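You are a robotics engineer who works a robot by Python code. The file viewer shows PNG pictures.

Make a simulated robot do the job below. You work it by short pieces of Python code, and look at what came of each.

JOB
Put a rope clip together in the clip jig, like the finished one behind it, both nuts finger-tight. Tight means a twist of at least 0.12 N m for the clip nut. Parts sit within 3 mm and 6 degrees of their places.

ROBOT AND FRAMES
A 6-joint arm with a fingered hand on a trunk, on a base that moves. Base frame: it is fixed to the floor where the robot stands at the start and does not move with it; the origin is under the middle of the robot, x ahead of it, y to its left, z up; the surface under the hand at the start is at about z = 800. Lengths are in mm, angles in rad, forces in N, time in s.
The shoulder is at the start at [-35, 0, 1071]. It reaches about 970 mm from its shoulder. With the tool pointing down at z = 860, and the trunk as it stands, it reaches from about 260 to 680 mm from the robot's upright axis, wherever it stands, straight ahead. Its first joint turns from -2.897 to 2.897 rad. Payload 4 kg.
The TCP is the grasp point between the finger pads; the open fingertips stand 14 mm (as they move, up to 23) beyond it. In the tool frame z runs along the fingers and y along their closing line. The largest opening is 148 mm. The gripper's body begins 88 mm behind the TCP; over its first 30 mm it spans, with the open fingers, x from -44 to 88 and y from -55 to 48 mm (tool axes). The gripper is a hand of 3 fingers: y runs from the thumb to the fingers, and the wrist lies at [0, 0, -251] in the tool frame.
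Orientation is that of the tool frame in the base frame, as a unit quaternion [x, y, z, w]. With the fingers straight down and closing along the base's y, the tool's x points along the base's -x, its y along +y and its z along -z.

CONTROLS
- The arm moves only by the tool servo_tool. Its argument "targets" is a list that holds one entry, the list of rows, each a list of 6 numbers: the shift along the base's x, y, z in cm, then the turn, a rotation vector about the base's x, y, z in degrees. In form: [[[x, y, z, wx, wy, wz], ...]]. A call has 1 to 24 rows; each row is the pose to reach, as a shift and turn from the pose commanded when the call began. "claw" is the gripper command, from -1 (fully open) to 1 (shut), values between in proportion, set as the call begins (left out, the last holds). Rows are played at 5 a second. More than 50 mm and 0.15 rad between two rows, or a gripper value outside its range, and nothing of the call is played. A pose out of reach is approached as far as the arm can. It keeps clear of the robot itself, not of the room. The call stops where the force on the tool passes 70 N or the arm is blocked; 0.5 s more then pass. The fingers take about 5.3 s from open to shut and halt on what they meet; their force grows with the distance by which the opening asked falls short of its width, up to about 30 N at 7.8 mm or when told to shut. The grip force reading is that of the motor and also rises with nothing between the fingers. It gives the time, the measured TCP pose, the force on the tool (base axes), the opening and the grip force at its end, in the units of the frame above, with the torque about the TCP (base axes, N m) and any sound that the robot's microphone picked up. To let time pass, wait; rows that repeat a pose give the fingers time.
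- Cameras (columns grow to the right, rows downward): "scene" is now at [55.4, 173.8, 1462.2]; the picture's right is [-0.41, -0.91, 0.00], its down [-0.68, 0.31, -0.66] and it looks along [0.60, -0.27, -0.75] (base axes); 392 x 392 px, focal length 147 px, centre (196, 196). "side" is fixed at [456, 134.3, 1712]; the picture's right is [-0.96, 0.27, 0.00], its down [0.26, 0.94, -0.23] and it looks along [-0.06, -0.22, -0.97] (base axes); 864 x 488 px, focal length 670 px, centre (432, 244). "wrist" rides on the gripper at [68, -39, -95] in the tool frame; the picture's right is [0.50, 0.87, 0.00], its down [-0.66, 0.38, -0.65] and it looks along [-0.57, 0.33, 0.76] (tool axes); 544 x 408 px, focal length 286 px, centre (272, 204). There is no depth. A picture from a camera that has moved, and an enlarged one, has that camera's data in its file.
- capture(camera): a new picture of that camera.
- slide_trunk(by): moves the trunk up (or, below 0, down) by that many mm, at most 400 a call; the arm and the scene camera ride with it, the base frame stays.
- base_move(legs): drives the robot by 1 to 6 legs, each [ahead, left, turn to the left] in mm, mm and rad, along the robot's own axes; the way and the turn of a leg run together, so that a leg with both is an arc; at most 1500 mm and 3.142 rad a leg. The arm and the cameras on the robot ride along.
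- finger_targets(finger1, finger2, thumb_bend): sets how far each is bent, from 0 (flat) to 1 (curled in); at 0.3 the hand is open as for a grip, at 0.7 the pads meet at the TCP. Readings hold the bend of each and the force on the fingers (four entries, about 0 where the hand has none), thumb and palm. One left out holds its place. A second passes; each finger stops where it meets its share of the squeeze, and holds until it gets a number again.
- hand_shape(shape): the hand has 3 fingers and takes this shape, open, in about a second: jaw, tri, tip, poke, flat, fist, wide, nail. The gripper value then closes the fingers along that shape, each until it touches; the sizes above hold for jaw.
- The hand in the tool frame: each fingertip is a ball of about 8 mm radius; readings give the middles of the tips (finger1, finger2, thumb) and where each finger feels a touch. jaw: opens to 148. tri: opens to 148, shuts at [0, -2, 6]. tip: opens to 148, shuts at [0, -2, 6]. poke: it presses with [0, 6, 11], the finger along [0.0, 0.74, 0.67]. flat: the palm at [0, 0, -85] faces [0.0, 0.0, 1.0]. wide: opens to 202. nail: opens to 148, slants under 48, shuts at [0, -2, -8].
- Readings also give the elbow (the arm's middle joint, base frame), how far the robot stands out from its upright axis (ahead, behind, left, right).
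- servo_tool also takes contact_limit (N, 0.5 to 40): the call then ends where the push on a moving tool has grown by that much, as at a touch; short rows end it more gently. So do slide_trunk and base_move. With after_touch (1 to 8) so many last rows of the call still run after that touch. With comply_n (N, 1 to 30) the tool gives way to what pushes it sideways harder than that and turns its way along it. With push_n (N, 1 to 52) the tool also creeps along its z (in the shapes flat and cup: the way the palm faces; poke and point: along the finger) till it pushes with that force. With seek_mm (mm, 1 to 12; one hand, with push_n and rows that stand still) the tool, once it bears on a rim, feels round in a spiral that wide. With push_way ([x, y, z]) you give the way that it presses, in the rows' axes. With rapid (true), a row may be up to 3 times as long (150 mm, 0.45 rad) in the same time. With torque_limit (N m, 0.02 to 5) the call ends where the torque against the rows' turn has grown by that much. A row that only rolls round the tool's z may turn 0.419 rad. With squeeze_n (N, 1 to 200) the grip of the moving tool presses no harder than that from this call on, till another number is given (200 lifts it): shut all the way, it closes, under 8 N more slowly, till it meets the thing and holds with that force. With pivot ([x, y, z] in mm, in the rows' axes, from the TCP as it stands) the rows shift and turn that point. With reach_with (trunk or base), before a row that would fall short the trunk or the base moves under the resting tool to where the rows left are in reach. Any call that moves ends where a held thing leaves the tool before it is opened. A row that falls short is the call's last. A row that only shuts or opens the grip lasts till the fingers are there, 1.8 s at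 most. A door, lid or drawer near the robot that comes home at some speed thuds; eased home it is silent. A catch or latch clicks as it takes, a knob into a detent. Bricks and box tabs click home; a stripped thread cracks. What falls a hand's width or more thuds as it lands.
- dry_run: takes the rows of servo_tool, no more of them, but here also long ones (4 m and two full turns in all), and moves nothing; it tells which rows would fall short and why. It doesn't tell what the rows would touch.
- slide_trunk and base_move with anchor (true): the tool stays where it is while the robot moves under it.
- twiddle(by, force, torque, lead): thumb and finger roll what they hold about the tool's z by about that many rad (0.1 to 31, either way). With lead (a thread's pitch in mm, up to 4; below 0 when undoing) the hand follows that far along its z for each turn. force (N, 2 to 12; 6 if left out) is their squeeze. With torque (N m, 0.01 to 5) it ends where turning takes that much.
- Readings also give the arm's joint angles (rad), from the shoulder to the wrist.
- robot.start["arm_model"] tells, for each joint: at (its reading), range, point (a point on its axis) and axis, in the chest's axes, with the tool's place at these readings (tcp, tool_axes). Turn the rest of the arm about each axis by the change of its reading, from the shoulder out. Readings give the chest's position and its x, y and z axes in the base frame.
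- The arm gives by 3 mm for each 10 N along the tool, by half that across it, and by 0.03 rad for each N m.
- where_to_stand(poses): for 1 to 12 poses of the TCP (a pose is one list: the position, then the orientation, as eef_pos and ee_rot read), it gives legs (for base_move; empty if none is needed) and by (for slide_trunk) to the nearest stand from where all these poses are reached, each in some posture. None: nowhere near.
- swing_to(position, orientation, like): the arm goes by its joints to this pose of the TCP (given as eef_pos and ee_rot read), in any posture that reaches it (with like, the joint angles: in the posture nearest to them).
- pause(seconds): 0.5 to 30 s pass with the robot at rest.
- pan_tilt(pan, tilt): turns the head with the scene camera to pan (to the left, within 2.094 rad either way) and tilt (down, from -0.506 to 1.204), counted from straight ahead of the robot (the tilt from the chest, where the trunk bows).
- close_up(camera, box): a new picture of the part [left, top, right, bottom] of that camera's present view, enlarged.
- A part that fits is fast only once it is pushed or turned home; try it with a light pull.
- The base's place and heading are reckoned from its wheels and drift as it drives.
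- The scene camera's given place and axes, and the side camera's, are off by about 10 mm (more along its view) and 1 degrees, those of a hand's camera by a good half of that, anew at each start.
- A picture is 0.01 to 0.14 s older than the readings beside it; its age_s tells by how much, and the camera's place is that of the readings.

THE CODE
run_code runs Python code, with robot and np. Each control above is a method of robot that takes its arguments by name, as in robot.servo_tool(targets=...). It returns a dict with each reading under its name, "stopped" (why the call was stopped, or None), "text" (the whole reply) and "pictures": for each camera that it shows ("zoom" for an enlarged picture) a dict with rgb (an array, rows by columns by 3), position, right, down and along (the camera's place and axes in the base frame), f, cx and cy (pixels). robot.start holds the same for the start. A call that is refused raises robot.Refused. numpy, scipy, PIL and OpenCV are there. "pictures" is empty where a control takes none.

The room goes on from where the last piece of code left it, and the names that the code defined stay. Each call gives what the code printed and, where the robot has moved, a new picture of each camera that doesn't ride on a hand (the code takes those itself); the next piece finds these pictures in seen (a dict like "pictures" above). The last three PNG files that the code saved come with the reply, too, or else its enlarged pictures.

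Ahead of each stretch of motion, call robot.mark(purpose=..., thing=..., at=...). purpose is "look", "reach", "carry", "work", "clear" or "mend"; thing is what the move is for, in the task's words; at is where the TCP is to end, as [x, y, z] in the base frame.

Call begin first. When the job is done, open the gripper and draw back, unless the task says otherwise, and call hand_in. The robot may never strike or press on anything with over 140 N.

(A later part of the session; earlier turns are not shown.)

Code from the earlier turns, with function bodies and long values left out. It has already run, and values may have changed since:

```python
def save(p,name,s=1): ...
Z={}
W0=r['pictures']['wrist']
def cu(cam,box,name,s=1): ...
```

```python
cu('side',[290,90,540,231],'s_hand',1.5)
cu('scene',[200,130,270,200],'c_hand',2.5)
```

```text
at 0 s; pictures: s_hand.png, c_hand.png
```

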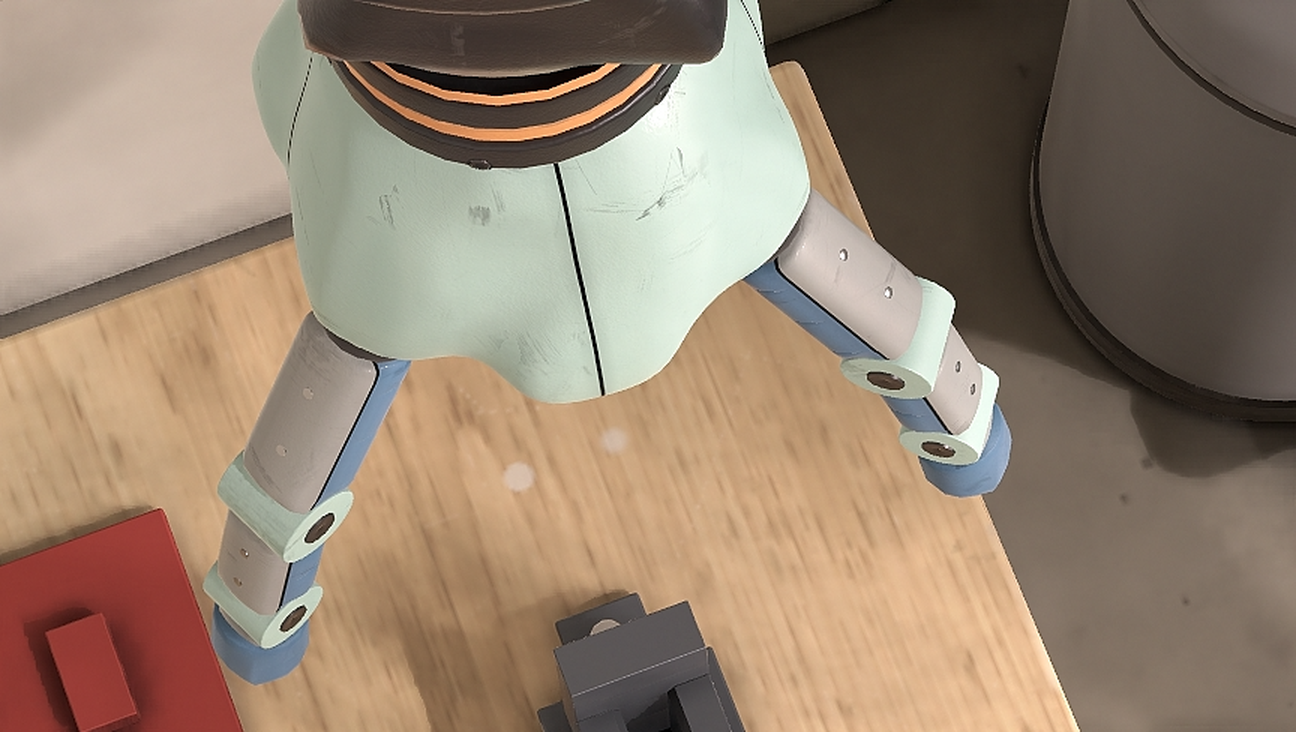

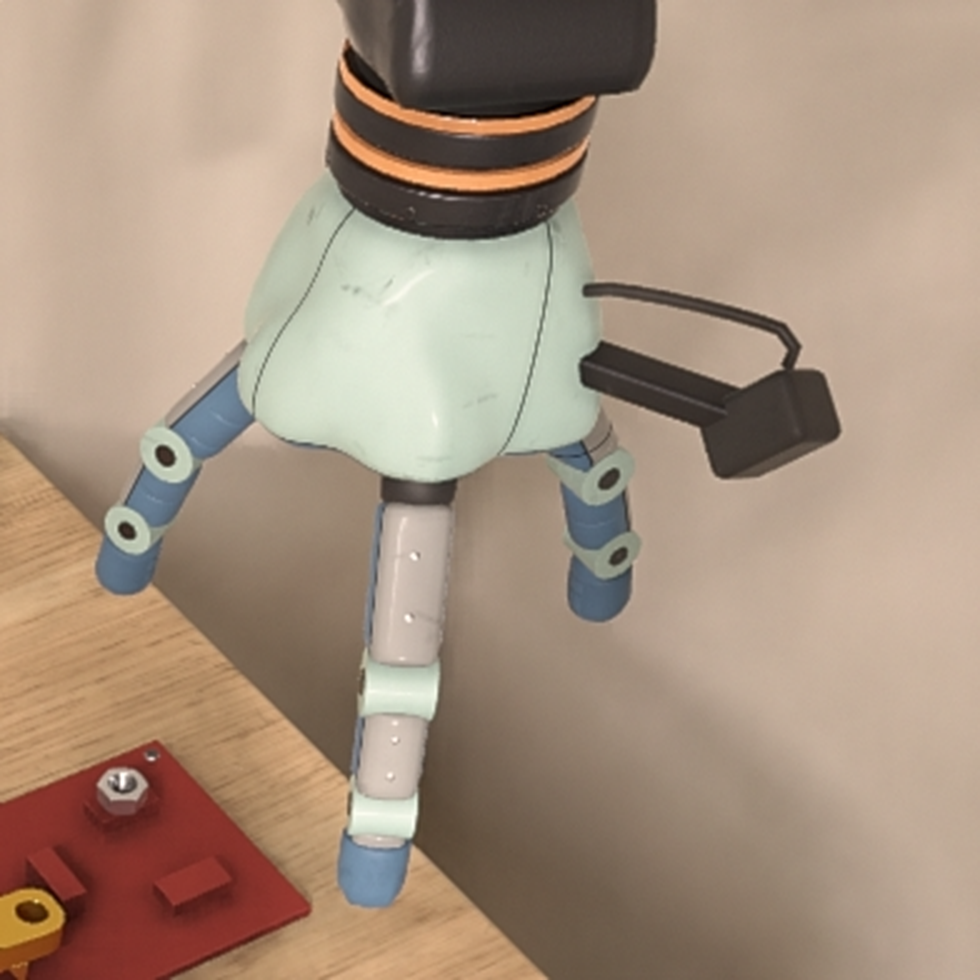

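```python
from scipy.spatial.transform import Rotation as Rot
from scipy.optimize import least_squares
np.set_printoptions(precision=2,suppress=True,linewidth=160)
Z['w0']=W0
SC={k:1 for k in Z}
CAM={}
for k in Z:
    if k.startswith('s_'): SC[k]=1.5;CAM[k]='side'
    elif k.startswith('c_') or k=='sc': SC[k]=2.5;CAM[k]='scene'
    elif k.startswith('w'): SC[k]=2;CAM[k]='wrist'
    else: CAM[k]='side'
OBS={
'msA':[('s_u',1118,467),('c_u',413,832),('w_u',993,299)],
'msB':[('s_nut',282,361),('c_sad',600,111),('w_sad',134,599)],
'mNR':[('s_nut',955,73),('c_sad',929,428),('w_sad',226,79)],
'mNL':[('s_u',1185,497),('c_u',394,895),('w_u',1046,277)],
'mFR':[('s_nut',223,337),('c_sad',612,83),('w_sad',92,608)],
'mFL':[('mat',401,472),('c_u',82,385),('w_u',722,692)],
'n1':[('s_nut',469,471),('c_sad',540,172),('w_sad',303,609)],
'n2':[('s_sad',547,424),('c_sad',197,405),('w_sad',778,682),('w_u',217,350)],
'hR':[('s_sad',709,224),('c_sad',354,437),('w_sad',762,568),('w_u',201,224)],
'hL':[('s_sad',796,481),('c_sad',170,500),('w_sad',965,655),('w_u',424,321)],
'jRon':[('s_jig',666,56),('c_jig',861,337),('w_jig',362,232)],
'jRof':[('s_jig',482,123),('c_jig',716,166),('w_jig',229,522)],
'jRin':[('s_jig',692,121),('c_jig',786,371),('w_jig',465,281)],
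'jRif':[('s_jig',507,188),('c_jig',641,203),('w_jig',326,566)],
'jLin':[('s_jig',806,415),('c_jig',445,547),('w_jig',876,494)],
'jLif':[('s_jig',620,482),('c_jig',301,363),('w_jig',718,749)],
'jLon':[('s_jig',833,481),('c_jig',362,585),('w_jig',961,538)],
'jLof':[('s_jig',645,549),('c_jig',225,400),('w_jig',798,786)],
'jsL':[('s_jig',768,650),('c_jig',187,772)],
'wNR':[('s_jig',696,158),('c_jig',765,458),('w_jig',458,246)],
'wNL':[('c_jig',444,618),('w_jig',829,438)],
'wFR':[('s_jig',517,224),('c_jig',622,291)],
'bNL':[('s_jig',866,543),('c_jig',351,863),('w_jig',892,354)],
'bNR':[('s_jig',699,121),('c_jig',855,603),('w_jig',337,54)],
'capR':[('fin',305,146),('c_fin',606,286),('w_fin',350,675)],
'capL':[('fin',352,304),('c_fin',355,376),('w_fin',634,746)],
'sbL':[('fin',563,372),('c_fin',355,920),('w_fin',849,265)],
'sbR':[('fin',477,87),('c_fin',820,733),('w_fin',349,113)],
'sbLb':[('c_fin',357,961),('w_fin',851,221)],
'blkA':[('s_nut',852,255),('c_sad',768,368),('w_sad',322,279)],
'blkB':[('s_nut',815,463),('c_sad',608,377),('w_sad',459,409)],
'restR1':[('s_sad',613,66),('c_sad',466,394),('w_sad',601,511)],
'restR2':[('s_sad',425,134),('c_sad',393,301),('w_sad',552,628)],
'restR3':[('s_sad',449,205),('c_sad',345,320),('w_sad',608,645)],
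'restL1':[('s_sad',568,558),('c_sad',103,425),('w_u',317,413)],
'restL2':[('s_sad',593,629),('c_sad',54,443),('w_u',372,431)],
'railN':[('s_u',755,74),('c_u',730,476),('w_u',582,324)],
}
def camM(p): 
    M=np.array([p['right'],p['down'],p['along']]).T
    u,s,vt=np.linalg.svd(M); return u@vt
COR={c:np.zeros(6) for c in ['side','scene','wrist']}
def campose(k,cor=None):
    cor=COR if cor is None else cor
    p=Z[k];M=camM(p);d=cor[CAM[k]]
    return p['position']+M@d[:3], M@Rot.from_rotvec(d[3:]).as_matrix()
def proj(k,X,cor=None,cp=None):
    C,M=campose(k,cor) if cp is None else cp;p=Z[k]
    v=(np.asarray(X,float)-C)@M
    return np.stack([(p['cx']+p['f']*v[...,0]/v[...,2])*SC[k],(p['cy']+p['f']*v[...,1]/v[...,2])*SC[k]],-1)
def ray(k,u,v,cor=None):
    C,M=campose(k,cor);p=Z[k]
    d=M@np.array([(u/SC[k]-p['cx'])/p['f'],(v/SC[k]-p['cy'])/p['f'],1]);return C,d/np.linalg.norm(d)
def tri(obs):
    A=np.zeros((3,3));b=np.zeros(3)
    for o in obs:
        C,d=ray(*o);P=np.eye(3)-np.outer(d,d);A+=P;b+=P@C
    return np.linalg.solve(A,b)
def onz(k,u,v,z):
    C,d=ray(k,u,v);return C+d*(z-C[2])/d[2]
S0=robot.start
R0=Rot.from_quat(S0['ee_rot']).as_matrix()
tips0=np.array(S0['eef_pos'])+np.array(S0['fingertips'])@R0.T
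print(tips0)
for k in ['s_hand','c_hand','w0']: print(k,proj(k,tips0))
for n,o in OBS.items():
    X=tri(o);print(n,X,[np.round(proj(k,X)-[u,v],0).tolist() for k,u,v in o])
```

```text
[[ 355.58  -70.87 1048.12]
 [ 497.48  -70.35 1048.22]
 [ 426.24 -193.51 1047.96]]
s_hand [[944.36 472.35]
 [258.   657.06]
 [451.09  17.38]]
c_hand [[312.67 898.52]
 [ 75.64 591.3 ]
 [537.63 622.05]]
w0 [[946.37 201.18]
 [543.67 589.14]
 [138.61 199.25]]
msA [505.42  64.51 817.24] [[22.0, -55.0], [-62.0, 6.0], [-19.0, 3.0]]
msB [ 628.26 -171.8   821.29] [[52.0, -24.0], [-59.0, 7.0], [-59.0, -0.0]]
mNR [ 518.33 -187.76  825.31] [[49.0, -23.0], [-63.0, -1.0], [-62.0, -16.0]]
mNL [497.49  70.91 815.06] [[19.0, -56.0], [-63.0, 5.0], [-17.0, 1.0]]
mFR [ 636.37 -178.69  819.41] [[53.0, -25.0], [-60.0, 8.0], [-61.0, 1.0]]
mFL [614.1   82.6  813.93] [[9.0, -12.0], [-61.0, 7.0], [-29.0, 8.0]]
n1 [ 601.44 -142.71  838.43] [[51.0, -31.0], [-58.0, 8.0], [-54.0, 4.0]]
n2 [575.9  -53.79 831.47] [[58.0, -40.0], [-55.0, 11.0], [-25.0, 8.0], [-26.0, 9.0]]
hR [544.3  -72.7  847.02] [[58.0, -38.0], [-57.0, 6.0], [-25.0, 5.0], [-28.0, 6.0]]
hL [541.22 -33.03 849.6 ] [[53.0, -45.0], [-54.0, 9.0], [-22.0, 7.0], [-24.0, 8.0]]
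jRon [ 396.92 -109.91  886.88] [[21.0, -29.0], [-77.0, -14.0], [-29.0, -43.0]]
jRof [ 430.68 -106.74  886.71] [[27.0, -31.0], [-72.0, -9.0], [-36.0, -22.0]]
jRin [395.74 -97.57 886.79] [[19.0, -32.0], [-75.0, -11.0], [-25.0, -36.0]]
jRif [429.61 -94.33 885.93] [[26.0, -31.0], [-71.0, -9.0], [-33.0, -20.0]]
jLin [391.28 -42.9  882.09] [[12.0, -38.0], [-74.0, -8.0], [-11.0, -28.0]]
jLif [425.31 -39.41 882.65] [[18.0, -37.0], [-65.0, -4.0], [-20.0, -11.0]]
jLon [390.34 -30.45 881.3 ] [[10.0, -38.0], [-70.0, -6.0], [-8.0, -24.0]]
jLof [424.4  -27.24 881.64] [[16.0, -39.0], [-65.0, -2.0], [-18.0, -10.0]]
jsL [407.45 -17.23 812.62] [[-1.0, -43.0], [-54.0, 13.0]]
wNR [395.65 -96.21 867.35] [[18.0, -32.0], [-78.0, -13.0], [-23.0, -40.0]]
wNL [387.26 -47.69 871.95] [[-33.0, -26.0], [6.0, -55.0]]
wFR [432.45 -99.27 853.93] [[1.0, -42.0], [-52.0, 13.0]]
bNL [383.42 -28.39 822.57] [[8.0, -35.0], [-72.0, -10.0], [-6.0, -31.0]]
bNR [ 390.6  -113.22  827.83] [[18.0, -28.0], [-79.0, -14.0], [-24.0, -47.0]]
capR [707.78 -60.92 899.9 ] [[31.0, -18.0], [-77.0, 21.0], [-79.0, 25.0]]
capL [704.14 -19.93 899.35] [[31.0, -22.0], [-75.0, 22.0], [-71.0, 27.0]]
sbL [677.13  -2.8  820.71] [[28.0, -26.0], [-79.0, 8.0], [-55.0, 12.0]]
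sbR [683.45 -83.32 823.01] [[29.0, -20.0], [-79.0, 10.0], [-68.0, 11.0]]
sbLb [650.24  -7.28 835.06] [[2.0, 7.0], [-3.0, 7.0]]
blkA [ 539.35 -162.    833.05] [[49.0, -30.0], [-62.0, 2.0], [-55.0, -7.0]]
blkB [ 552.11 -132.8   830.87] [[51.0, -33.0], [-60.0, 1.0], [-50.0, -3.0]]
restR1 [ 555.19 -102.82  836.09] [[47.0, -37.0], [-57.0, 2.0], [-42.0, -0.0]]
restR2 [ 584.04 -100.35  835.48] [[51.0, -38.0], [-58.0, 5.0], [-45.0, 4.0]]
restR3 [583.08 -89.32 835.09] [[50.0, -40.0], [-57.0, 6.0], [-44.0, 6.0]]
restL1 [578.91 -34.67 832.97] [[45.0, -46.0], [-55.0, 5.0], [-38.0, 6.0]]
restL2 [577.9  -23.85 833.01] [[43.0, -49.0], [-54.0, 7.0], [-37.0, 9.0]]
railN [540.15  -2.5  830.27] [[34.0, -50.0], [-62.0, 6.0], [-29.0, 6.0]]
at 0 s; pictures: none, as the robot has not moved
```

```python
KNOWN=[('s_hand',965,455,tips0[0],1.5),('s_hand',261,640,tips0[1],1.5),
('c_hand',372,878,tips0[0],1.5),('c_hand',125,568,tips0[1],1.5),('c_hand',600,592,tips0[2],1.5),
('w0',975,200,tips0[0],1.5),('w0',571,575,tips0[1],1.5),('w0',193,200,tips0[2],1.5)]
LEVEL=[['mNR','mNL','mFR','mFL'],['msA','msB'],['jRon','jRof','jRin','jRif','jLin','jLif','jLon','jLof'],['capR','capL'],['bNL','bNR'],['sbL','sbR'],['restR1','restR2','restR3','restL1','restL2']]
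PICERR={}  # group name -> per-pose error for wrist pictures
GRP={k:'g0' for k in Z if CAM[k]=='wrist'}
ZKNOWN=[]
def BA(verbose=True):
    global P
    names=list(OBS);X0=np.array([tri(OBS[n]) for n in names]);cams=list(COR)
    nc=6*len(cams)
    def res(x):
        cor={c:x[6*i:6*i+6] for i,c in enumerate(cams)};X=x[nc:].reshape(-1,3);r=[]
        cps={}
        def cp(k):
            if k not in cps: cps[k]=campose(k,cor)
            return cps[k]
        for n,Xi in zip(names,X):
            for k,u,v in OBS[n]:
                d=np.linalg.norm(Xi-Z[k]['position']);dz=(Xi-Z[k]['position'])@Z[k]['along']
                s=0.5 if CAM[k].startswith('scene') else 0.3
                r+=list((proj(k,Xi,cp=cp(k))-[u,v])/SC[k]/Z[k]['f']*dz/s)
        for k,u,v,Xi,s in KNOWN:
            dz=(Xi-Z[k]['position'])@Z[k]['along']
            r+=list((proj(k,Xi,cp=cp(k))-[u,v])/SC[k]/Z[k]['f']*dz/s)
        for c in cams:
            f=0.55 if c=='wrist' else 1
            r+=list(cor[c][:3]/(np.array([6,6,10])*f))+list(cor[c][3:]/(0.012*f))
        for L in LEVEL:
            z=np.array([X[names.index(n)][2] for n in L]);r+=list((z-z.mean())/0.1)
        for n,z,s in ZKNOWN: r.append((X[names.index(n)][2]-z)/s)
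        return np.array(r)
    x0=np.r_[np.concatenate([COR[c] for c in cams]),X0.ravel()]
    s=least_squares(res,x0,loss='soft_l1',f_scale=2,x_scale='jac')
    for i,c in enumerate(cams): COR[c]=s.x[6*i:6*i+6]
    P=dict(zip(names,s.x[nc:].reshape(-1,3)))
    cov=np.linalg.inv(s.jac.T@s.jac);sd=np.sqrt(np.diag(cov))
    print('cost',s.cost,'sd pt',sd[nc:nc+3])
    for c in cams: print(c,COR[c][:3],np.degrees(COR[c][3:]))
    if verbose:
        for n in names: print(n,P[n],[np.round(proj(k,P[n])-[u,v],0).tolist() for k,u,v in OBS[n]])
        for k,u,v,Xi,s_ in KNOWN: print(k,proj(k,Xi)-[u,v])
BA()
```

```text
cost 36.932599619487505 sd pt [1.56 1.52 2.69]
side [-1.42  0.93 17.1 ] [-0.14 -0.11 -0.17]
scene [-3.25  7.86 10.75] [ 0.22 -1.05  0.31]
wrist [-8.26  3.05 -4.62] [0.18 0.09 0.32]
msA [512.68  70.46 806.57] [[-1.0, 0.0], [2.0, 2.0], [0.0, 0.0]]
msB [ 639.5  -170.22  806.56] [[-0.0, 0.0], [2.0, -2.0], [1.0, -0.0]]
mNR [ 529.95 -188.16  804.87] [[1.0, 2.0], [1.0, -0.0], [-2.0, 0.0]]
mNL [504.56  76.93 804.86] [[-2.0, -1.0], [0.0, -0.0], [1.0, -0.0]]
mFR [ 647.58 -177.04  804.85] [[1.0, -1.0], [-0.0, -0.0], [0.0, 1.0]]
mFL [622.04  88.3  804.88] [[1.0, 1.0], [4.0, -3.0], [-2.0, -1.0]]
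n1 [ 612.74 -140.81  822.97] [[-1.0, -1.0], [1.0, 2.0], [1.0, 0.0]]
n2 [588.3  -51.29 815.2 ] [[-1.0, -1.0], [2.0, 4.0], [-0.0, 0.0], [1.0, 1.0]]
hR [556.69 -70.72 829.71] [[-0.0, -0.0], [0.0, -0.0], [1.0, -0.0], [-0.0, 0.0]]
hL [552.55 -29.63 834.26] [[0.0, -0.0], [0.0, 2.0], [-0.0, 1.0], [-0.0, 0.0]]
jRon [ 404.75 -107.88  867.73] [[-0.0, 1.0], [0.0, -1.0], [0.0, -1.0]]
jRof [ 439.64 -104.59  867.73] [[-0.0, 0.0], [1.0, -0.0], [-0.0, -0.0]]
jRin [403.35 -95.01 867.74] [[0.0, 0.0], [0.0, 3.0], [-1.0, 0.0]]
jRif [438.31 -91.64 867.73] [[1.0, 1.0], [1.0, -1.0], [-1.0, -1.0]]
jLin [397.96 -38.23 867.71] [[1.0, -1.0], [-5.0, -3.0], [1.0, 0.0]]
jLif [432.83 -34.83 867.74] [[0.0, 1.0], [2.0, 0.0], [-1.0, -1.0]]
jLon [396.74 -25.55 867.71] [[-0.0, -1.0], [-1.0, -2.0], [2.0, 0.0]]
jLof [431.65 -22.33 867.73] [[0.0, 0.0], [1.0, -0.0], [-0.0, 0.0]]
jsL [412.78  -8.8  808.16] [[0.0, 0.0], [1.0, -0.0]]
wNR [403.25 -93.52 848.52] [[-0.0, -1.0], [-2.0, 1.0], [0.0, -0.0]]
wNL [398.1  -40.07 848.52] [[-0.0, -0.0], [-0.0, -0.0]]
wFR [437.88 -90.11 848.09] [[-0.0, 0.0], [0.0, -0.0]]
bNL [389.77 -23.71 807.42] [[-1.0, 0.0], [1.0, 1.0], [1.0, -0.0]]
bNR [ 398.12 -111.3   807.42] [[0.0, -1.0], [1.0, 3.0], [-0.0, 2.0]]
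capR [716.12 -57.18 891.76] [[-0.0, 0.0], [1.0, -1.0], [1.0, -0.0]]
capL [712.1  -15.78 891.75] [[0.0, 0.0], [2.0, 0.0], [-0.0, 1.0]]
sbL [686.5    2.12 810.77] [[1.0, -0.0], [-5.0, -5.0], [-1.0, -0.0]]
sbR [694.04 -79.72 810.79] [[-0.0, 0.0], [-1.0, -1.0], [0.0, -2.0]]
sbLb [686.13   2.06 801.31] [[-0.0, -1.0], [0.0, -0.0]]
blkA [ 551.   -161.26  814.17] [[-1.0, -1.0], [-1.0, 0.0], [1.0, -0.0]]
blkB [ 563.6  -130.93  813.27] [[1.0, 0.0], [-2.0, -1.0], [-1.0, -0.0]]
restR1 [ 566.17 -100.08  819.86] [[-1.0, -0.0], [-1.0, -2.0], [1.0, -1.0]]
restR2 [595.26 -97.38 819.86] [[0.0, -0.0], [-3.0, 0.0], [-1.0, -1.0]]
restR3 [594.01 -86.05 819.85] [[1.0, -1.0], [-2.0, 2.0], [-1.0, 1.0]]
restL1 [588.78 -30.17 819.85] [[1.0, -1.0], [-2.0, -1.0], [-0.0, 0.0]]
restL2 [587.61 -19.14 819.85] [[0.0, -1.0], [-1.0, 2.0], [-1.0, 1.0]]
railN [549.05   2.55 817.31] [[-1.0, -0.0], [2.0, 2.0], [1.0, 0.0]]
s_hand [-0.27 -3.66]
s_hand [-0.5 -1.3]
c_hand [-1.12 -4.07]
c_hand [-0.8 -1.2]
c_hand [-2.44  1.65]
w0 [-4.37 -6.38]
w0 [-1.71  2.03]
w0 [ 6.57 -4.38]
at 0 s; pictures: none, as the robot has not moved
```

```python
import cv2
from PIL import ImageDraw
def ucurve(half,L,n=60):
    # U frame: origin at the bend's centre, x along legs (to the tips), y across
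    a=np.linspace(np.pi/2,3*np.pi/2,n)
    arc=np.c_[half*np.cos(a),half*np.sin(a),0*a]
    t=np.linspace(L,0,n)[:-1]
    return np.r_[np.c_[t,0*t+half,0*t],arc,np.c_[t[::-1],0*t-half,0*t]]
USIL={'s_u':[(432,254),(570,201),(715,147),(790,133),(880,165),(940,232),(962,320),(945,405),(890,468),(840,497),(700,550),(551,607),(459,329),(600,277),(742,223),(790,216),(850,245),(879,310),(862,378),(810,421),(660,479),(524,531)],
'c_u':[(245,395),(300,480),(355,570),(420,628),(500,647),(590,625),(655,570),(675,505),(650,420),(590,337),(530,255),(298,350),(360,443),(415,530),(490,569),(570,550),(601,490),(540,385),(480,295)],
'w_u':[(503,555),(560,465),(620,372),(680,330),(750,318),(830,343),(875,395),(875,460),(810,552),(740,645),(553,585),(610,500),(670,418),(745,387),(805,410),(812,445),(750,537),(690,620)]}
def raydist(C,d,pts):
    v=pts-C;return np.linalg.norm(v-np.outer(v@d,d),axis=1).min()
def ures(x):
    R=Rot.from_euler('z',x[3]).as_matrix();pts=ucurve(x[4],62,400)@R.T+x[:3]
    return np.array([raydist(*ray(k,u,v),pts)-x[5] for k in USIL for u,v in USIL[k]])
s=least_squares(ures,[548,34,823,0.09,20.8,5.7],loss='soft_l1',f_scale=0.3);print(s.x,np.degrees(s.x[3]),s.fun.std())
Uc=s.x[:3];Uyaw=s.x[3];UR=Rot.from_euler('z',Uyaw).as_matrix();Uh=s.x[4];Ur=s.x[5]
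for nm,uv in dict(tR=(345,326),tL=(437,603),sR=(445,291),sL=(537,569)).items():
    print(nm,(onz('s_u',*uv,Uc[2])-Uc)@UR)
for uv in [(755,74),(702,94),(858,546),(915,524),(441,191),(496,171),(594,646),(652,624)]:
    print('rail',(onz('s_u',*uv,817.3)-Uc)@UR)
# slot
Jc=np.mean([P[n] for n in LEVEL[2]],0);dl=(P['jLon']+P['jLof']-P['jRon']-P['jRof']);Jyaw=np.arctan2(-dl[0],dl[1]);JR=Rot.from_euler('z',Jyaw).as_matrix()
print('jig',Jc,np.degrees(Jyaw))
for uv,z in [((649,176),848.4),((563,207),848.4),((641,182),845.5),((573,207),845.5),((643,232),807.4),((592,251),807.4)]:
    print((onz('s_jig',*uv,z)-Jc)@JR)
# nuts
for nm,k,pts in [('n1','s_nut',[(485,401),(538,447),(524,516),(454,541),(399,495),(415,424)]),('n2','s_sad',[(562,352),(617,397),(605,471),(534,497),(477,451),(491,378)])]:
    X=np.array([onz(k,u,v,P[nm][2]) for u,v in pts]);c=X.mean(0);d=X-c
    print(nm,c,np.linalg.norm(d,axis=1),np.degrees(np.arctan2(d[:,1],d[:,0]))%60)
```

```text
[553.58  38.58 824.41   0.1   20.76   5.77] 5.746353775467842 0.3557669626136239
tR [ 57.63 -21.28   0.  ]
tL [57.74 20.26  0.  ]
sR [ 42.71 -20.83   0.  ]
sL [43.02 20.88  0.  ]
rail [ -8.3  -35.28  -7.11]
rail [ -0.15 -35.31  -7.11]
rail [ 0.25 33.68 -7.11]
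rail [-8.39 33.71 -7.11]
rail [ 39.73 -35.66  -7.11]
rail [ 31.37 -35.53  -7.11]
rail [39.99 33.33 -7.11]
rail [31.28 33.41 -7.11]
jig [418.15 -65.01 867.73] 5.551118044209973
[ -8.38 -26.72 -19.33]
[  8.29 -26.85 -19.33]
[ -6.84 -26.93 -22.23]
[  6.42 -26.94 -22.23]
[ -6.59 -27.36 -60.33]
[  3.79 -27.34 -60.33]
n1 [ 612.58 -140.7   822.97] [10.87 10.71 11.04 10.93 10.91 11.12] [5.3  4.44 5.45 5.96 4.75 4.46]
n2 [588.08 -51.1  815.2 ] [10.9  10.84 11.17 10.91 10.97 11.08] [6.01 6.63 6.17 6.6  5.9  6.17]
at 0 s; pictures: none, as the robot has not moved
```

```python
Rdown=np.array([[-1,0,0],[0,1,0],[0,0,-1.]])
def Rz(d): return Rot.from_euler('z',d,degrees=True).as_matrix()
def Ry(d): return Rot.from_euler('y',d,degrees=True).as_matrix()
def Rx(d): return Rot.from_euler('x',d,degrees=True).as_matrix()
def quat(R): return Rot.from_matrix(R).as_quat().tolist()
last=S0
def pose(r=None):
    r=last if r is None else r
    return np.array(r['eef_pos'],float),Rot.from_quat(r['ee_rot']).as_matrix()
def row(p,R,p0,R0): return list((np.asarray(p)-p0)/10)+list(Rot.from_matrix(R@R0.T).as_rotvec(degrees=True))
p0,R0=pose()
print(S0['eef_pos'],S0['ee_rot'])
for th in [10,20,25,30,35]:
    Rp=UR@Ry(th)@Rdown; pp=Uc+UR@np.array([44.5,28,1])-Rp[:,2]*8
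    Rq=JR@Ry(th-90)@Rdown; pq=np.array([*Jc[:2],834.2+10])+JR@np.array([0,28,44.5])-Rq[:,2]*8
    print('==',th,pp,Rp[:,2],pq,Rq[:,2])
    print(' pick',robot.dry_run(targets=[[row(pp,Rp,p0,R0)]])['text'])
    print(' place',robot.dry_run(targets=[[row(pq,Rq,p0,R0)]])['text'])
    print(' hover',robot.dry_run(targets=[[row(pq+[0,0,60],Rq,p0,R0)]])['text'])
    print(' stand',robot.where_to_stand(poses=[list(pp)+quat(Rp),list(pq)+quat(Rq),list(pq+[0,0,60])+quat(Rq)])['text'])
```

```text
[426.3, -111.3, 1053.9] [0.001, 1.0, -0.001, 0.0]
== 10 [596.43  71.04 833.29] [-0.17 -0.02 -0.98] [407.6  -37.9  890.09] [ 0.98  0.1  -0.17]
 pick every row is in reach
fingertips at the last pose, as now bent (base frame): [[521.0, 104.0, 841.0], [660.0, 119.0, 816.0], [603.0, -11.0, 828.0]]
 place would fall short: row 1 (row 1: joint 6 at its end (1 is at the shoulder); short by 103.0 mm and 0.803 rad; no clear posture reaches the last pose from here; it does with the base 0.0 mm ahead and 100.0 to the left; it does with the tool turned by [0.052, 0.0, 0.262] rad about the base axes; with reach_with the robot looks for a place from which the rows are in reach)
fingertips at the last pose, as now bent (base frame): [[397.0, 2.0, 820.0], [421.0, 4.0, 960.0], [421.0, -119.0, 890.0]]
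 hover would fall short: row 1 (row 1: joint 6 at its end (1 is at the shoulder); short by 69.0 mm and 0.75 rad; no clear posture reaches the last pose from here; it does with the base -71.0 mm ahead and 71.0 to the left; it does with the tool turned by [0.035, 0.384, 0.367] rad about the base axes; with reach_with the robot looks for a place from which the rows are in reach)
fingertips at the last pose, as now bent (base frame): [[397.0, 2.0, 880.0], [421.0, 4.0, 1020.0], [421.0, -119.0, 950.0]]
 stand legs: [[150.0, 225.0, 0.0]]
by: 0.0
== 20 [597.77  71.17 832.93] [-0.34 -0.03 -0.94] [407.96 -37.87 891.44] [ 0.94  0.09 -0.34]
 pick every row is in reach
fingertips at the last pose, as now bent (base frame): [[525.0, 105.0, 853.0], [658.0, 118.0, 804.0], [604.0, -11.0, 828.0]]
 place would fall short: row 1 (row 1: joint 6 at its end (1 is at the shoulder); short by 94.0 mm and 0.628 rad; no clear posture reaches the last pose from here; it does with the base 0.0 mm ahead and 100.0 to the left; it does with the tool turned by [-0.052, 0.524, 0.0] rad about the base axes; with reach_with the robot looks for a place from which the rows are in reach)
fingertips at the last pose, as now bent (base frame): [[385.0, 1.0, 823.0], [433.0, 6.0, 957.0], [421.0, -119.0, 890.0]]
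 hover would fall short: row 1 (row 1: joint 6 at its end (1 is at the shoulder); short by 61.0 mm and 0.593 rad; no clear posture reaches the last pose from here; it does with the base -71.0 mm ahead and 71.0 to the left; it does with the tool turned by [-0.052, 0.524, 0.0] rad about the base axes; with reach_with the robot looks for a place from which the rows are in reach)
fingertips at the last pose, as now bent (base frame): [[385.0, 1.0, 883.0], [433.0, 6.0, 1017.0], [421.0, -119.0, 950.0]]
 stand legs: [[150.0, 225.0, 0.0]]
by: 0.0
== 25 [598.42  71.23 832.66] [-0.42 -0.04 -0.91] [408.23 -37.84 892.08] [ 0.9   0.09 -0.42]
 pick would fall short: row 1 (row 1: the arm is stretched; short by 21.0 mm and 0.035 rad; no clear posture reaches the last pose from here; it does with the base 100.0 mm ahead and 0.0 to the left; it does with the tool turned by [0.367, -0.332, -0.157] rad about the base axes; with reach_with the robot looks for a place from which the rows are in reach)
fingertips at the last pose, as now bent (base frame): [[527.0, 105.0, 858.0], [655.0, 118.0, 798.0], [604.0, -11.0, 828.0]]
 place would fall short: row 1 (row 1: joint 6 at its end (1 is at the shoulder); short by 88.0 mm and 0.559 rad; no clear posture reaches the last pose from here; it does with the base 0.0 mm ahead and 100.0 to the left; it does with the tool turned by [-0.052, 0.524, 0.0] rad about the base axes; with reach_with the robot looks for a place from which the rows are in reach)
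fingertips at the last pose, as now bent (base frame): [[379.0, 0.0, 826.0], [439.0, 6.0, 955.0], [421.0, -119.0, 891.0]]
 hover would fall short: row 1 (row 1: joint 6 at its end (1 is at the shoulder); short by 57.0 mm and 0.506 rad; the last pose is in reach with the trunk moved by -200.0 mm; with reach_with the robot looks for a place from which the rows are in reach)
fingertips at the last pose, as now bent (base frame): [[379.0, 0.0, 886.0], [439.0, 6.0, 1015.0], [421.0, -119.0, 951.0]]
 stand legs: [[150.0, 225.0, 0.0]]
by: 0.0
== 30 [599.03  71.3  832.34] [-0.5  -0.05 -0.87] [408.55 -37.81 892.7 ] [ 0.86  0.08 -0.5 ]
 pick would fall short: row 1 (row 1: the arm is stretched; short by 43.0 mm and 0.07 rad; no clear posture reaches the last pose from here; it does with the base 100.0 mm ahead and 0.0 to the left; it does with the tool turned by [0.052, -0.524, 0.0] rad about the base axes; with reach_with the robot looks for a place from which the rows are in reach)
fingertips at the last pose, as now bent (base frame): [[530.0, 105.0, 864.0], [653.0, 118.0, 793.0], [604.0, -11.0, 828.0]]
 place would fall short: row 1 (row 1: the arm can't take that pose from this posture; short by 84.0 mm and 0.506 rad; no clear posture reaches the last pose from here; it does with the base 0.0 mm ahead and 100.0 to the left; it does with the tool turned by [0.07, 0.192, 0.157] rad about the base axes; with reach_with the robot looks for a place from which the rows are in reach)
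fingertips at the last pose, as now bent (base frame): [[374.0, 0.0, 829.0], [444.0, 7.0, 952.0], [421.0, -119.0, 891.0]]
 hover would fall short: row 1 (row 1: joint 6 at its end (1 is at the shoulder); short by 52.0 mm and 0.436 rad; the last pose is in reach with the trunk moved by -200.0 mm; with reach_with the robot looks for a place from which the rows are in reach)
fingertips at the last pose, as now bent (base frame): [[374.0, 0.0, 889.0], [444.0, 7.0, 1012.0], [421.0, -119.0, 951.0]]
 stand legs: [[150.0, 225.0, 0.0]]
by: 0.0
== 35 [599.62  71.36 831.97] [-0.57 -0.06 -0.82] [408.92 -37.77 893.29] [ 0.82  0.08 -0.57]
 pick would fall short: row 1 (row 1: the arm is stretched; short by 62.0 mm and 0.105 rad; no clear posture reaches the last pose from here; it does with the base 200.0 mm ahead and 0.0 to the left; it does with the tool turned by [0.052, -0.524, 0.0] rad about the base axes; with reach_with the robot looks for a place from which the rows are in reach)
fingertips at the last pose, as now bent (base frame): [[534.0, 106.0, 869.0], [649.0, 117.0, 787.0], [604.0, -11.0, 828.0]]
 place would fall short: row 1 (row 1: joint 6 at its end (1 is at the shoulder); short by 75.0 mm and 0.401 rad; the last pose is in reach with the trunk moved by -200.0 mm; with reach_with the robot looks for a place from which the rows are in reach)
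fingertips at the last pose, as now bent (base frame): [[369.0, -1.0, 833.0], [450.0, 7.0, 949.0], [422.0, -119.0, 891.0]]
 hover would fall short: row 1 (row 1: joint 6 at its end (1 is at the shoulder); short by 45.0 mm and 0.349 rad; the last pose is in reach with the trunk moved by -150.0 mm; with reach_with the robot looks for a place from which the rows are in reach)
fingertips at the last pose, as now bent (base frame): [[369.0, -1.0, 893.0], [450.0, 7.0, 1009.0], [422.0, -119.0, 951.0]]
 stand legs: [[150.0, 225.0, 0.0]]
by: 0.0
at 0 s; pictures: scene, side
```

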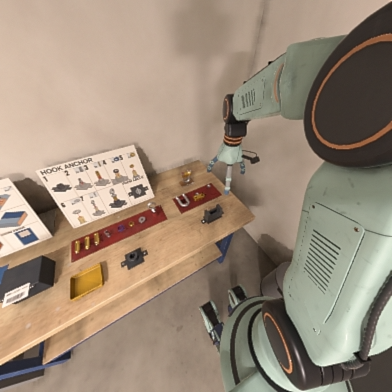

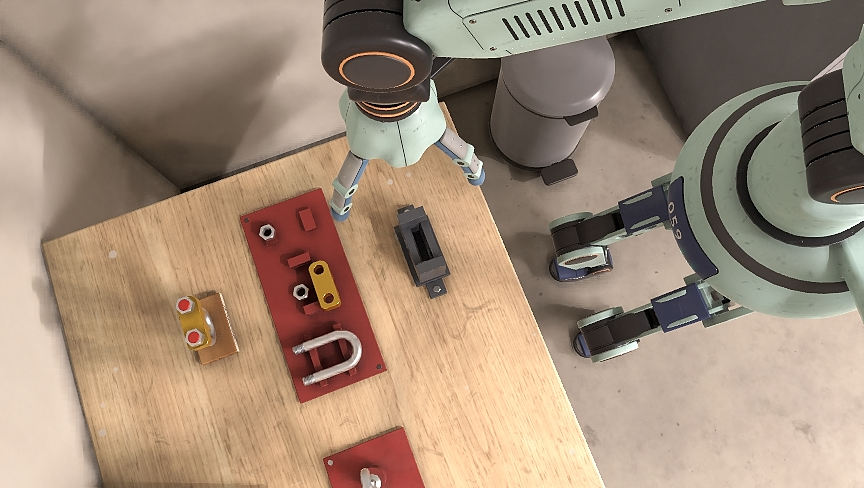

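```python
AM=S0['arm_model'];Aat=np.array(AM['at']);Apt=np.array(AM['point']);Aax=np.array(AM['axis']);Arng=np.array(AM['range'])
def FK(q,r=None,pts=False):
    r=last if r is None else r
    R=np.eye(3);t=np.zeros(3);J=[]
    for i in range(7):
        J.append(R@Apt[i]+t)
        if i==2: continue
        a=Aax[i]/np.linalg.norm(Aax[i]);Ri=Rot.from_rotvec(a*(q[i]-Aat[i])).as_matrix();ti=Apt[i]-Ri@Apt[i]
        t=R@ti+t;R=R@Ri
    Cm=np.array(r['chest axes']).T;Cp=np.array(r['chest position'])
    p=Cp+Cm@(R@np.array(AM['tcp'])+t);Rt=Cm@R@np.array(AM['tool_axes']).T
    if pts: return p,Rt,np.array(J)@Cm.T+Cp
    return p,Rt
idx=[0,1,3,4,5,6]
def IK(p,R,q0,r=None):
    def f(x):
        q=np.zeros(7);q[idx]=x;pp,RR=FK(q,r)
        return np.r_[(pp-p)/200,Rot.from_matrix(RR@R.T).as_rotvec()]
    s=least_squares(f,np.array(q0)[idx]);q=np.zeros(7);q[idx]=s.x;return q,np.linalg.norm(s.fun)
q0=np.array(S0['joint angles']);print(FK(q0,pts=True))
Rflip=Rz(180)@Rdown
for th in [15,20,23]:
  for roll in [0,7,15]:
    G=Ry(th)@Rx(roll)@Rflip   # tool in U frame
    g=np.array([44.5,-28,1])-G[:,2]*8
    Rp=UR@G; pp=Uc+UR@g
    UJ=JR@Ry(-90); Rq=UJ@G; pq=np.array([*Jc[:2],834.2+8])+UJ@g
    print('==',th,roll,pp,Rp[:,2],pq,Rq[:,2])
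    print(IK(pp,Rp,[0,0.8,0,0.6,0,1.6,1.5]),IK(pq,Rq,[0.6,0.5,0,2.4,0.7,-1.7,1.5]),IK(pq+[0,0,50],Rq,[0.6,0.5,0,2.4,0.7,-1.7,1.5]))
    print(' stand',robot.where_to_stand(poses=[list(pp)+quat(Rp),list(pq)+quat(Rq),list(pq+[0,0,50])+quat(Rq)])['text'].replace('\n',' '))
```

```text
(array([ 425.86, -111.35, 1053.95]), array([[-1.,  0., -0.],
       [ 0.,  1.,  0.],
       [ 0.,  0., -1.]]), array([[ -62.81,    0.5 ,  905.63],
       [ -34.43,    0.5 , 1070.72],
       [  -1.6 ,   -3.33, 1178.11],
       [ 110.  ,  -22.14, 1417.53],
       [ 222.15,  -52.55, 1404.78],
       [ 426.49, -111.64, 1304.58],
       [ 426.27, -111.49, 1234.57]]))
== 15 0 [602.72  15.38 833.14] [-0.26 -0.03 -0.97] [412.17 -93.72 888.77] [ 0.96  0.09 -0.26]
(array([-0.03,  1.06,  0.  ,  0.71, -0.02,  1.47,  1.51]), np.float64(2.0524186873930356e-09)) (array([ 0.49,  0.68,  0.  ,  2.61, -0.58, -1.6 ,  1.47]), np.float64(5.2294453340824404e-11)) (array([ 0.5 ,  0.48,  0.  ,  2.66, -0.6 , -1.48,  1.55]), np.float64(7.641930291480957e-11))
 stand legs: [[150.0, 150.0, 0.0]] by: 0.0
== 15 7 [602.8   14.41 833.08] [-0.27  0.1  -0.96] [412.33 -94.69 888.76] [ 0.94  0.21 -0.26]
(array([0.01, 1.07, 0.  , 0.68, 0.09, 1.5 , 1.45]), np.float64(3.0691792858307304e-09)) (array([ 0.58,  0.68,  0.  ,  2.55, -0.79, -1.54,  1.5 ]), np.float64(1.0332529041650484e-15)) (array([ 0.6 ,  0.49,  0.  ,  2.6 , -0.82, -1.44,  1.6 ]), np.float64(1.7337516677802948e-15))
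 stand legs: [[150.0, 150.0, 0.0]] by: 0.0
== 15 15 [602.86  13.32 832.88] [-0.27  0.23 -0.93] [412.64 -95.76 888.7 ] [ 0.9   0.35 -0.25]
(array([0.07, 1.1 , 0.  , 0.64, 0.23, 1.54, 1.4 ]), np.float64(2.945864640916332e-15)) (array([ 0.66,  0.68,  0.  ,  2.47, -1.01, -1.48,  1.57]), np.float64(1.1624833957163545e-11)) (array([ 0.68,  0.51,  0.  ,  2.52, -1.04, -1.42,  1.68]), np.float64(1.436525047631177e-09))
 stand legs: [[150.0, 150.0, 0.0]] by: 0.0
== 20 0 [603.38  15.45 832.93] [-0.34 -0.03 -0.94] [412.38 -93.7  889.44] [ 0.94  0.09 -0.34]
(array([-0.03,  1.27,  0.  ,  0.29, -0.03,  1.77,  1.5 ]), np.float64(1.3604278560325467e-09)) (array([ 0.48,  0.59,  0.  ,  2.62, -0.57, -1.45,  1.52]), np.float64(2.5363288219045635e-11)) (array([ 0.49,  0.39,  0.  ,  2.66, -0.6 , -1.32,  1.61]), np.float64(1.913763228435106e-11))
 stand legs: [[150.0, 150.0, 0.0], [0.0, 0.0, -0.262]] by: 0.0
== 20 7 [603.46  14.48 832.88] [-0.35  0.09 -0.93] [412.53 -94.67 889.42] [ 0.92  0.21 -0.34]
(array([0.01, 1.3 , 0.  , 0.21, 0.09, 1.81, 1.49]), np.float64(0.0052327285828595626)) (array([ 0.57,  0.6 ,  0.  ,  2.56, -0.79, -1.4 ,  1.56]), np.float64(1.836285527335575e-15)) (array([ 0.59,  0.41,  0.  ,  2.6 , -0.83, -1.3 ,  1.68]), np.float64(2.226376920580468e-15))
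 stand legs: [[150.0, 150.0, 0.0]] by: 0.0
== 20 15 [603.5   13.38 832.68] [-0.35  0.22 -0.91] [412.84 -95.74 889.34] [ 0.88  0.35 -0.33]
(array([0.06, 1.31, 0.  , 0.21, 0.22, 1.82, 1.47]), np.float64(0.013403586876259414)) (array([ 0.65,  0.61,  0.  ,  2.48, -1.02, -1.37,  1.65]), np.float64(1.4813995436180543e-12)) (array([ 0.67,  0.44,  0.  ,  2.51, -1.06, -1.3 ,  1.77]), np.float64(4.321980806782003e-15))
 stand legs: [[150.0, 75.0, 0.0], [0.0, 0.0, -0.262]] by: 0.0
== 23 0 [603.77  15.49 832.78] [-0.39 -0.04 -0.92] [412.54 -93.69 889.83] [ 0.92  0.09 -0.39]
(array([-0.03,  1.31,  0.  ,  0.21, -0.03,  1.83,  1.5 ]), np.float64(0.03924527813552781)) (array([ 0.47,  0.54,  0.  ,  2.62, -0.56, -1.36,  1.54]), np.float64(3.544569288953252e-11)) (array([ 0.49,  0.34,  0.  ,  2.66, -0.6 , -1.22,  1.64]), np.float64(2.6234453459860322e-11))
 stand legs: [[150.0, 150.0, 0.0], [0.0, 0.0, -0.262]] by: 0.0
== 23 7 [603.84  14.52 832.72] [-0.4   0.08 -0.91] [412.68 -94.65 889.8 ] [ 0.9   0.21 -0.39]
(array([0.01, 1.31, 0.  , 0.21, 0.08, 1.83, 1.49]), np.float64(0.04593633760341066)) (array([ 0.56,  0.55,  0.  ,  2.56, -0.79, -1.32,  1.6 ]), np.float64(1.1434236585171773e-15)) (array([ 0.58,  0.36,  0.  ,  2.6 , -0.84, -1.21,  1.73]), np.float64(2.2516089437643895e-15))
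 stand legs: [[150.0, 150.0, 0.0]] by: 0.0
== 23 15 [603.87  13.42 832.53] [-0.4   0.22 -0.89] [412.99 -95.72 889.72] [ 0.86  0.34 -0.38]
(array([0.06, 1.32, 0.  , 0.21, 0.22, 1.83, 1.48]), np.float64(0.05299804484733089)) (array([ 0.64,  0.57,  0.  ,  2.48, -1.02, -1.29,  1.7 ]), np.float64(1.99466337399571e-12)) (array([ 0.66,  0.4 ,  0.  ,  2.51, -1.08, -1.23,  1.83]), np.float64(2.0336842416559914e-15))
 stand legs: [[150.0, 75.0, 0.0], [0.0, 0.0, -0.262]] by: 0.0
at 0 s; pictures: scene, side
```

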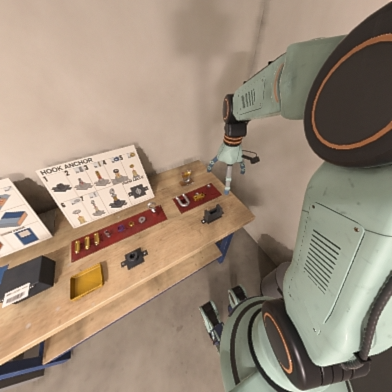

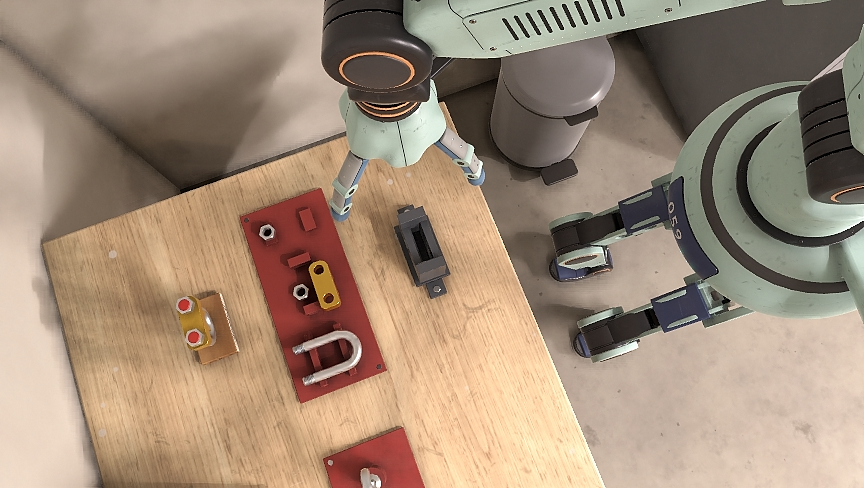

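```python
def cu(cam,box,name,s=None,camkey=None):
    s={'side':1.5,'scene':2.5,'wrist':2}[cam] if s is None else s
    if box is None: p=robot.capture(camera=cam)['pictures'][cam]
    else: p=robot.close_up(camera=cam,box=[int(round(b)) for b in box])['pictures']['zoom']
    Z[name]=p;SC[name]=s;CAM[name]=camkey or CUR[cam];save(p,name+'.png',s);return p
CUR={'side':'side','scene':'scene','wrist':'wrist'}
cu('scene',[20,130,180,290],'c_left')
cu('scene',[130,190,330,390],'c_feet')
cu('side',None,'s_all')
```

```text
at 0 s; pictures: c_left.png, c_feet.png, s_all.png
```

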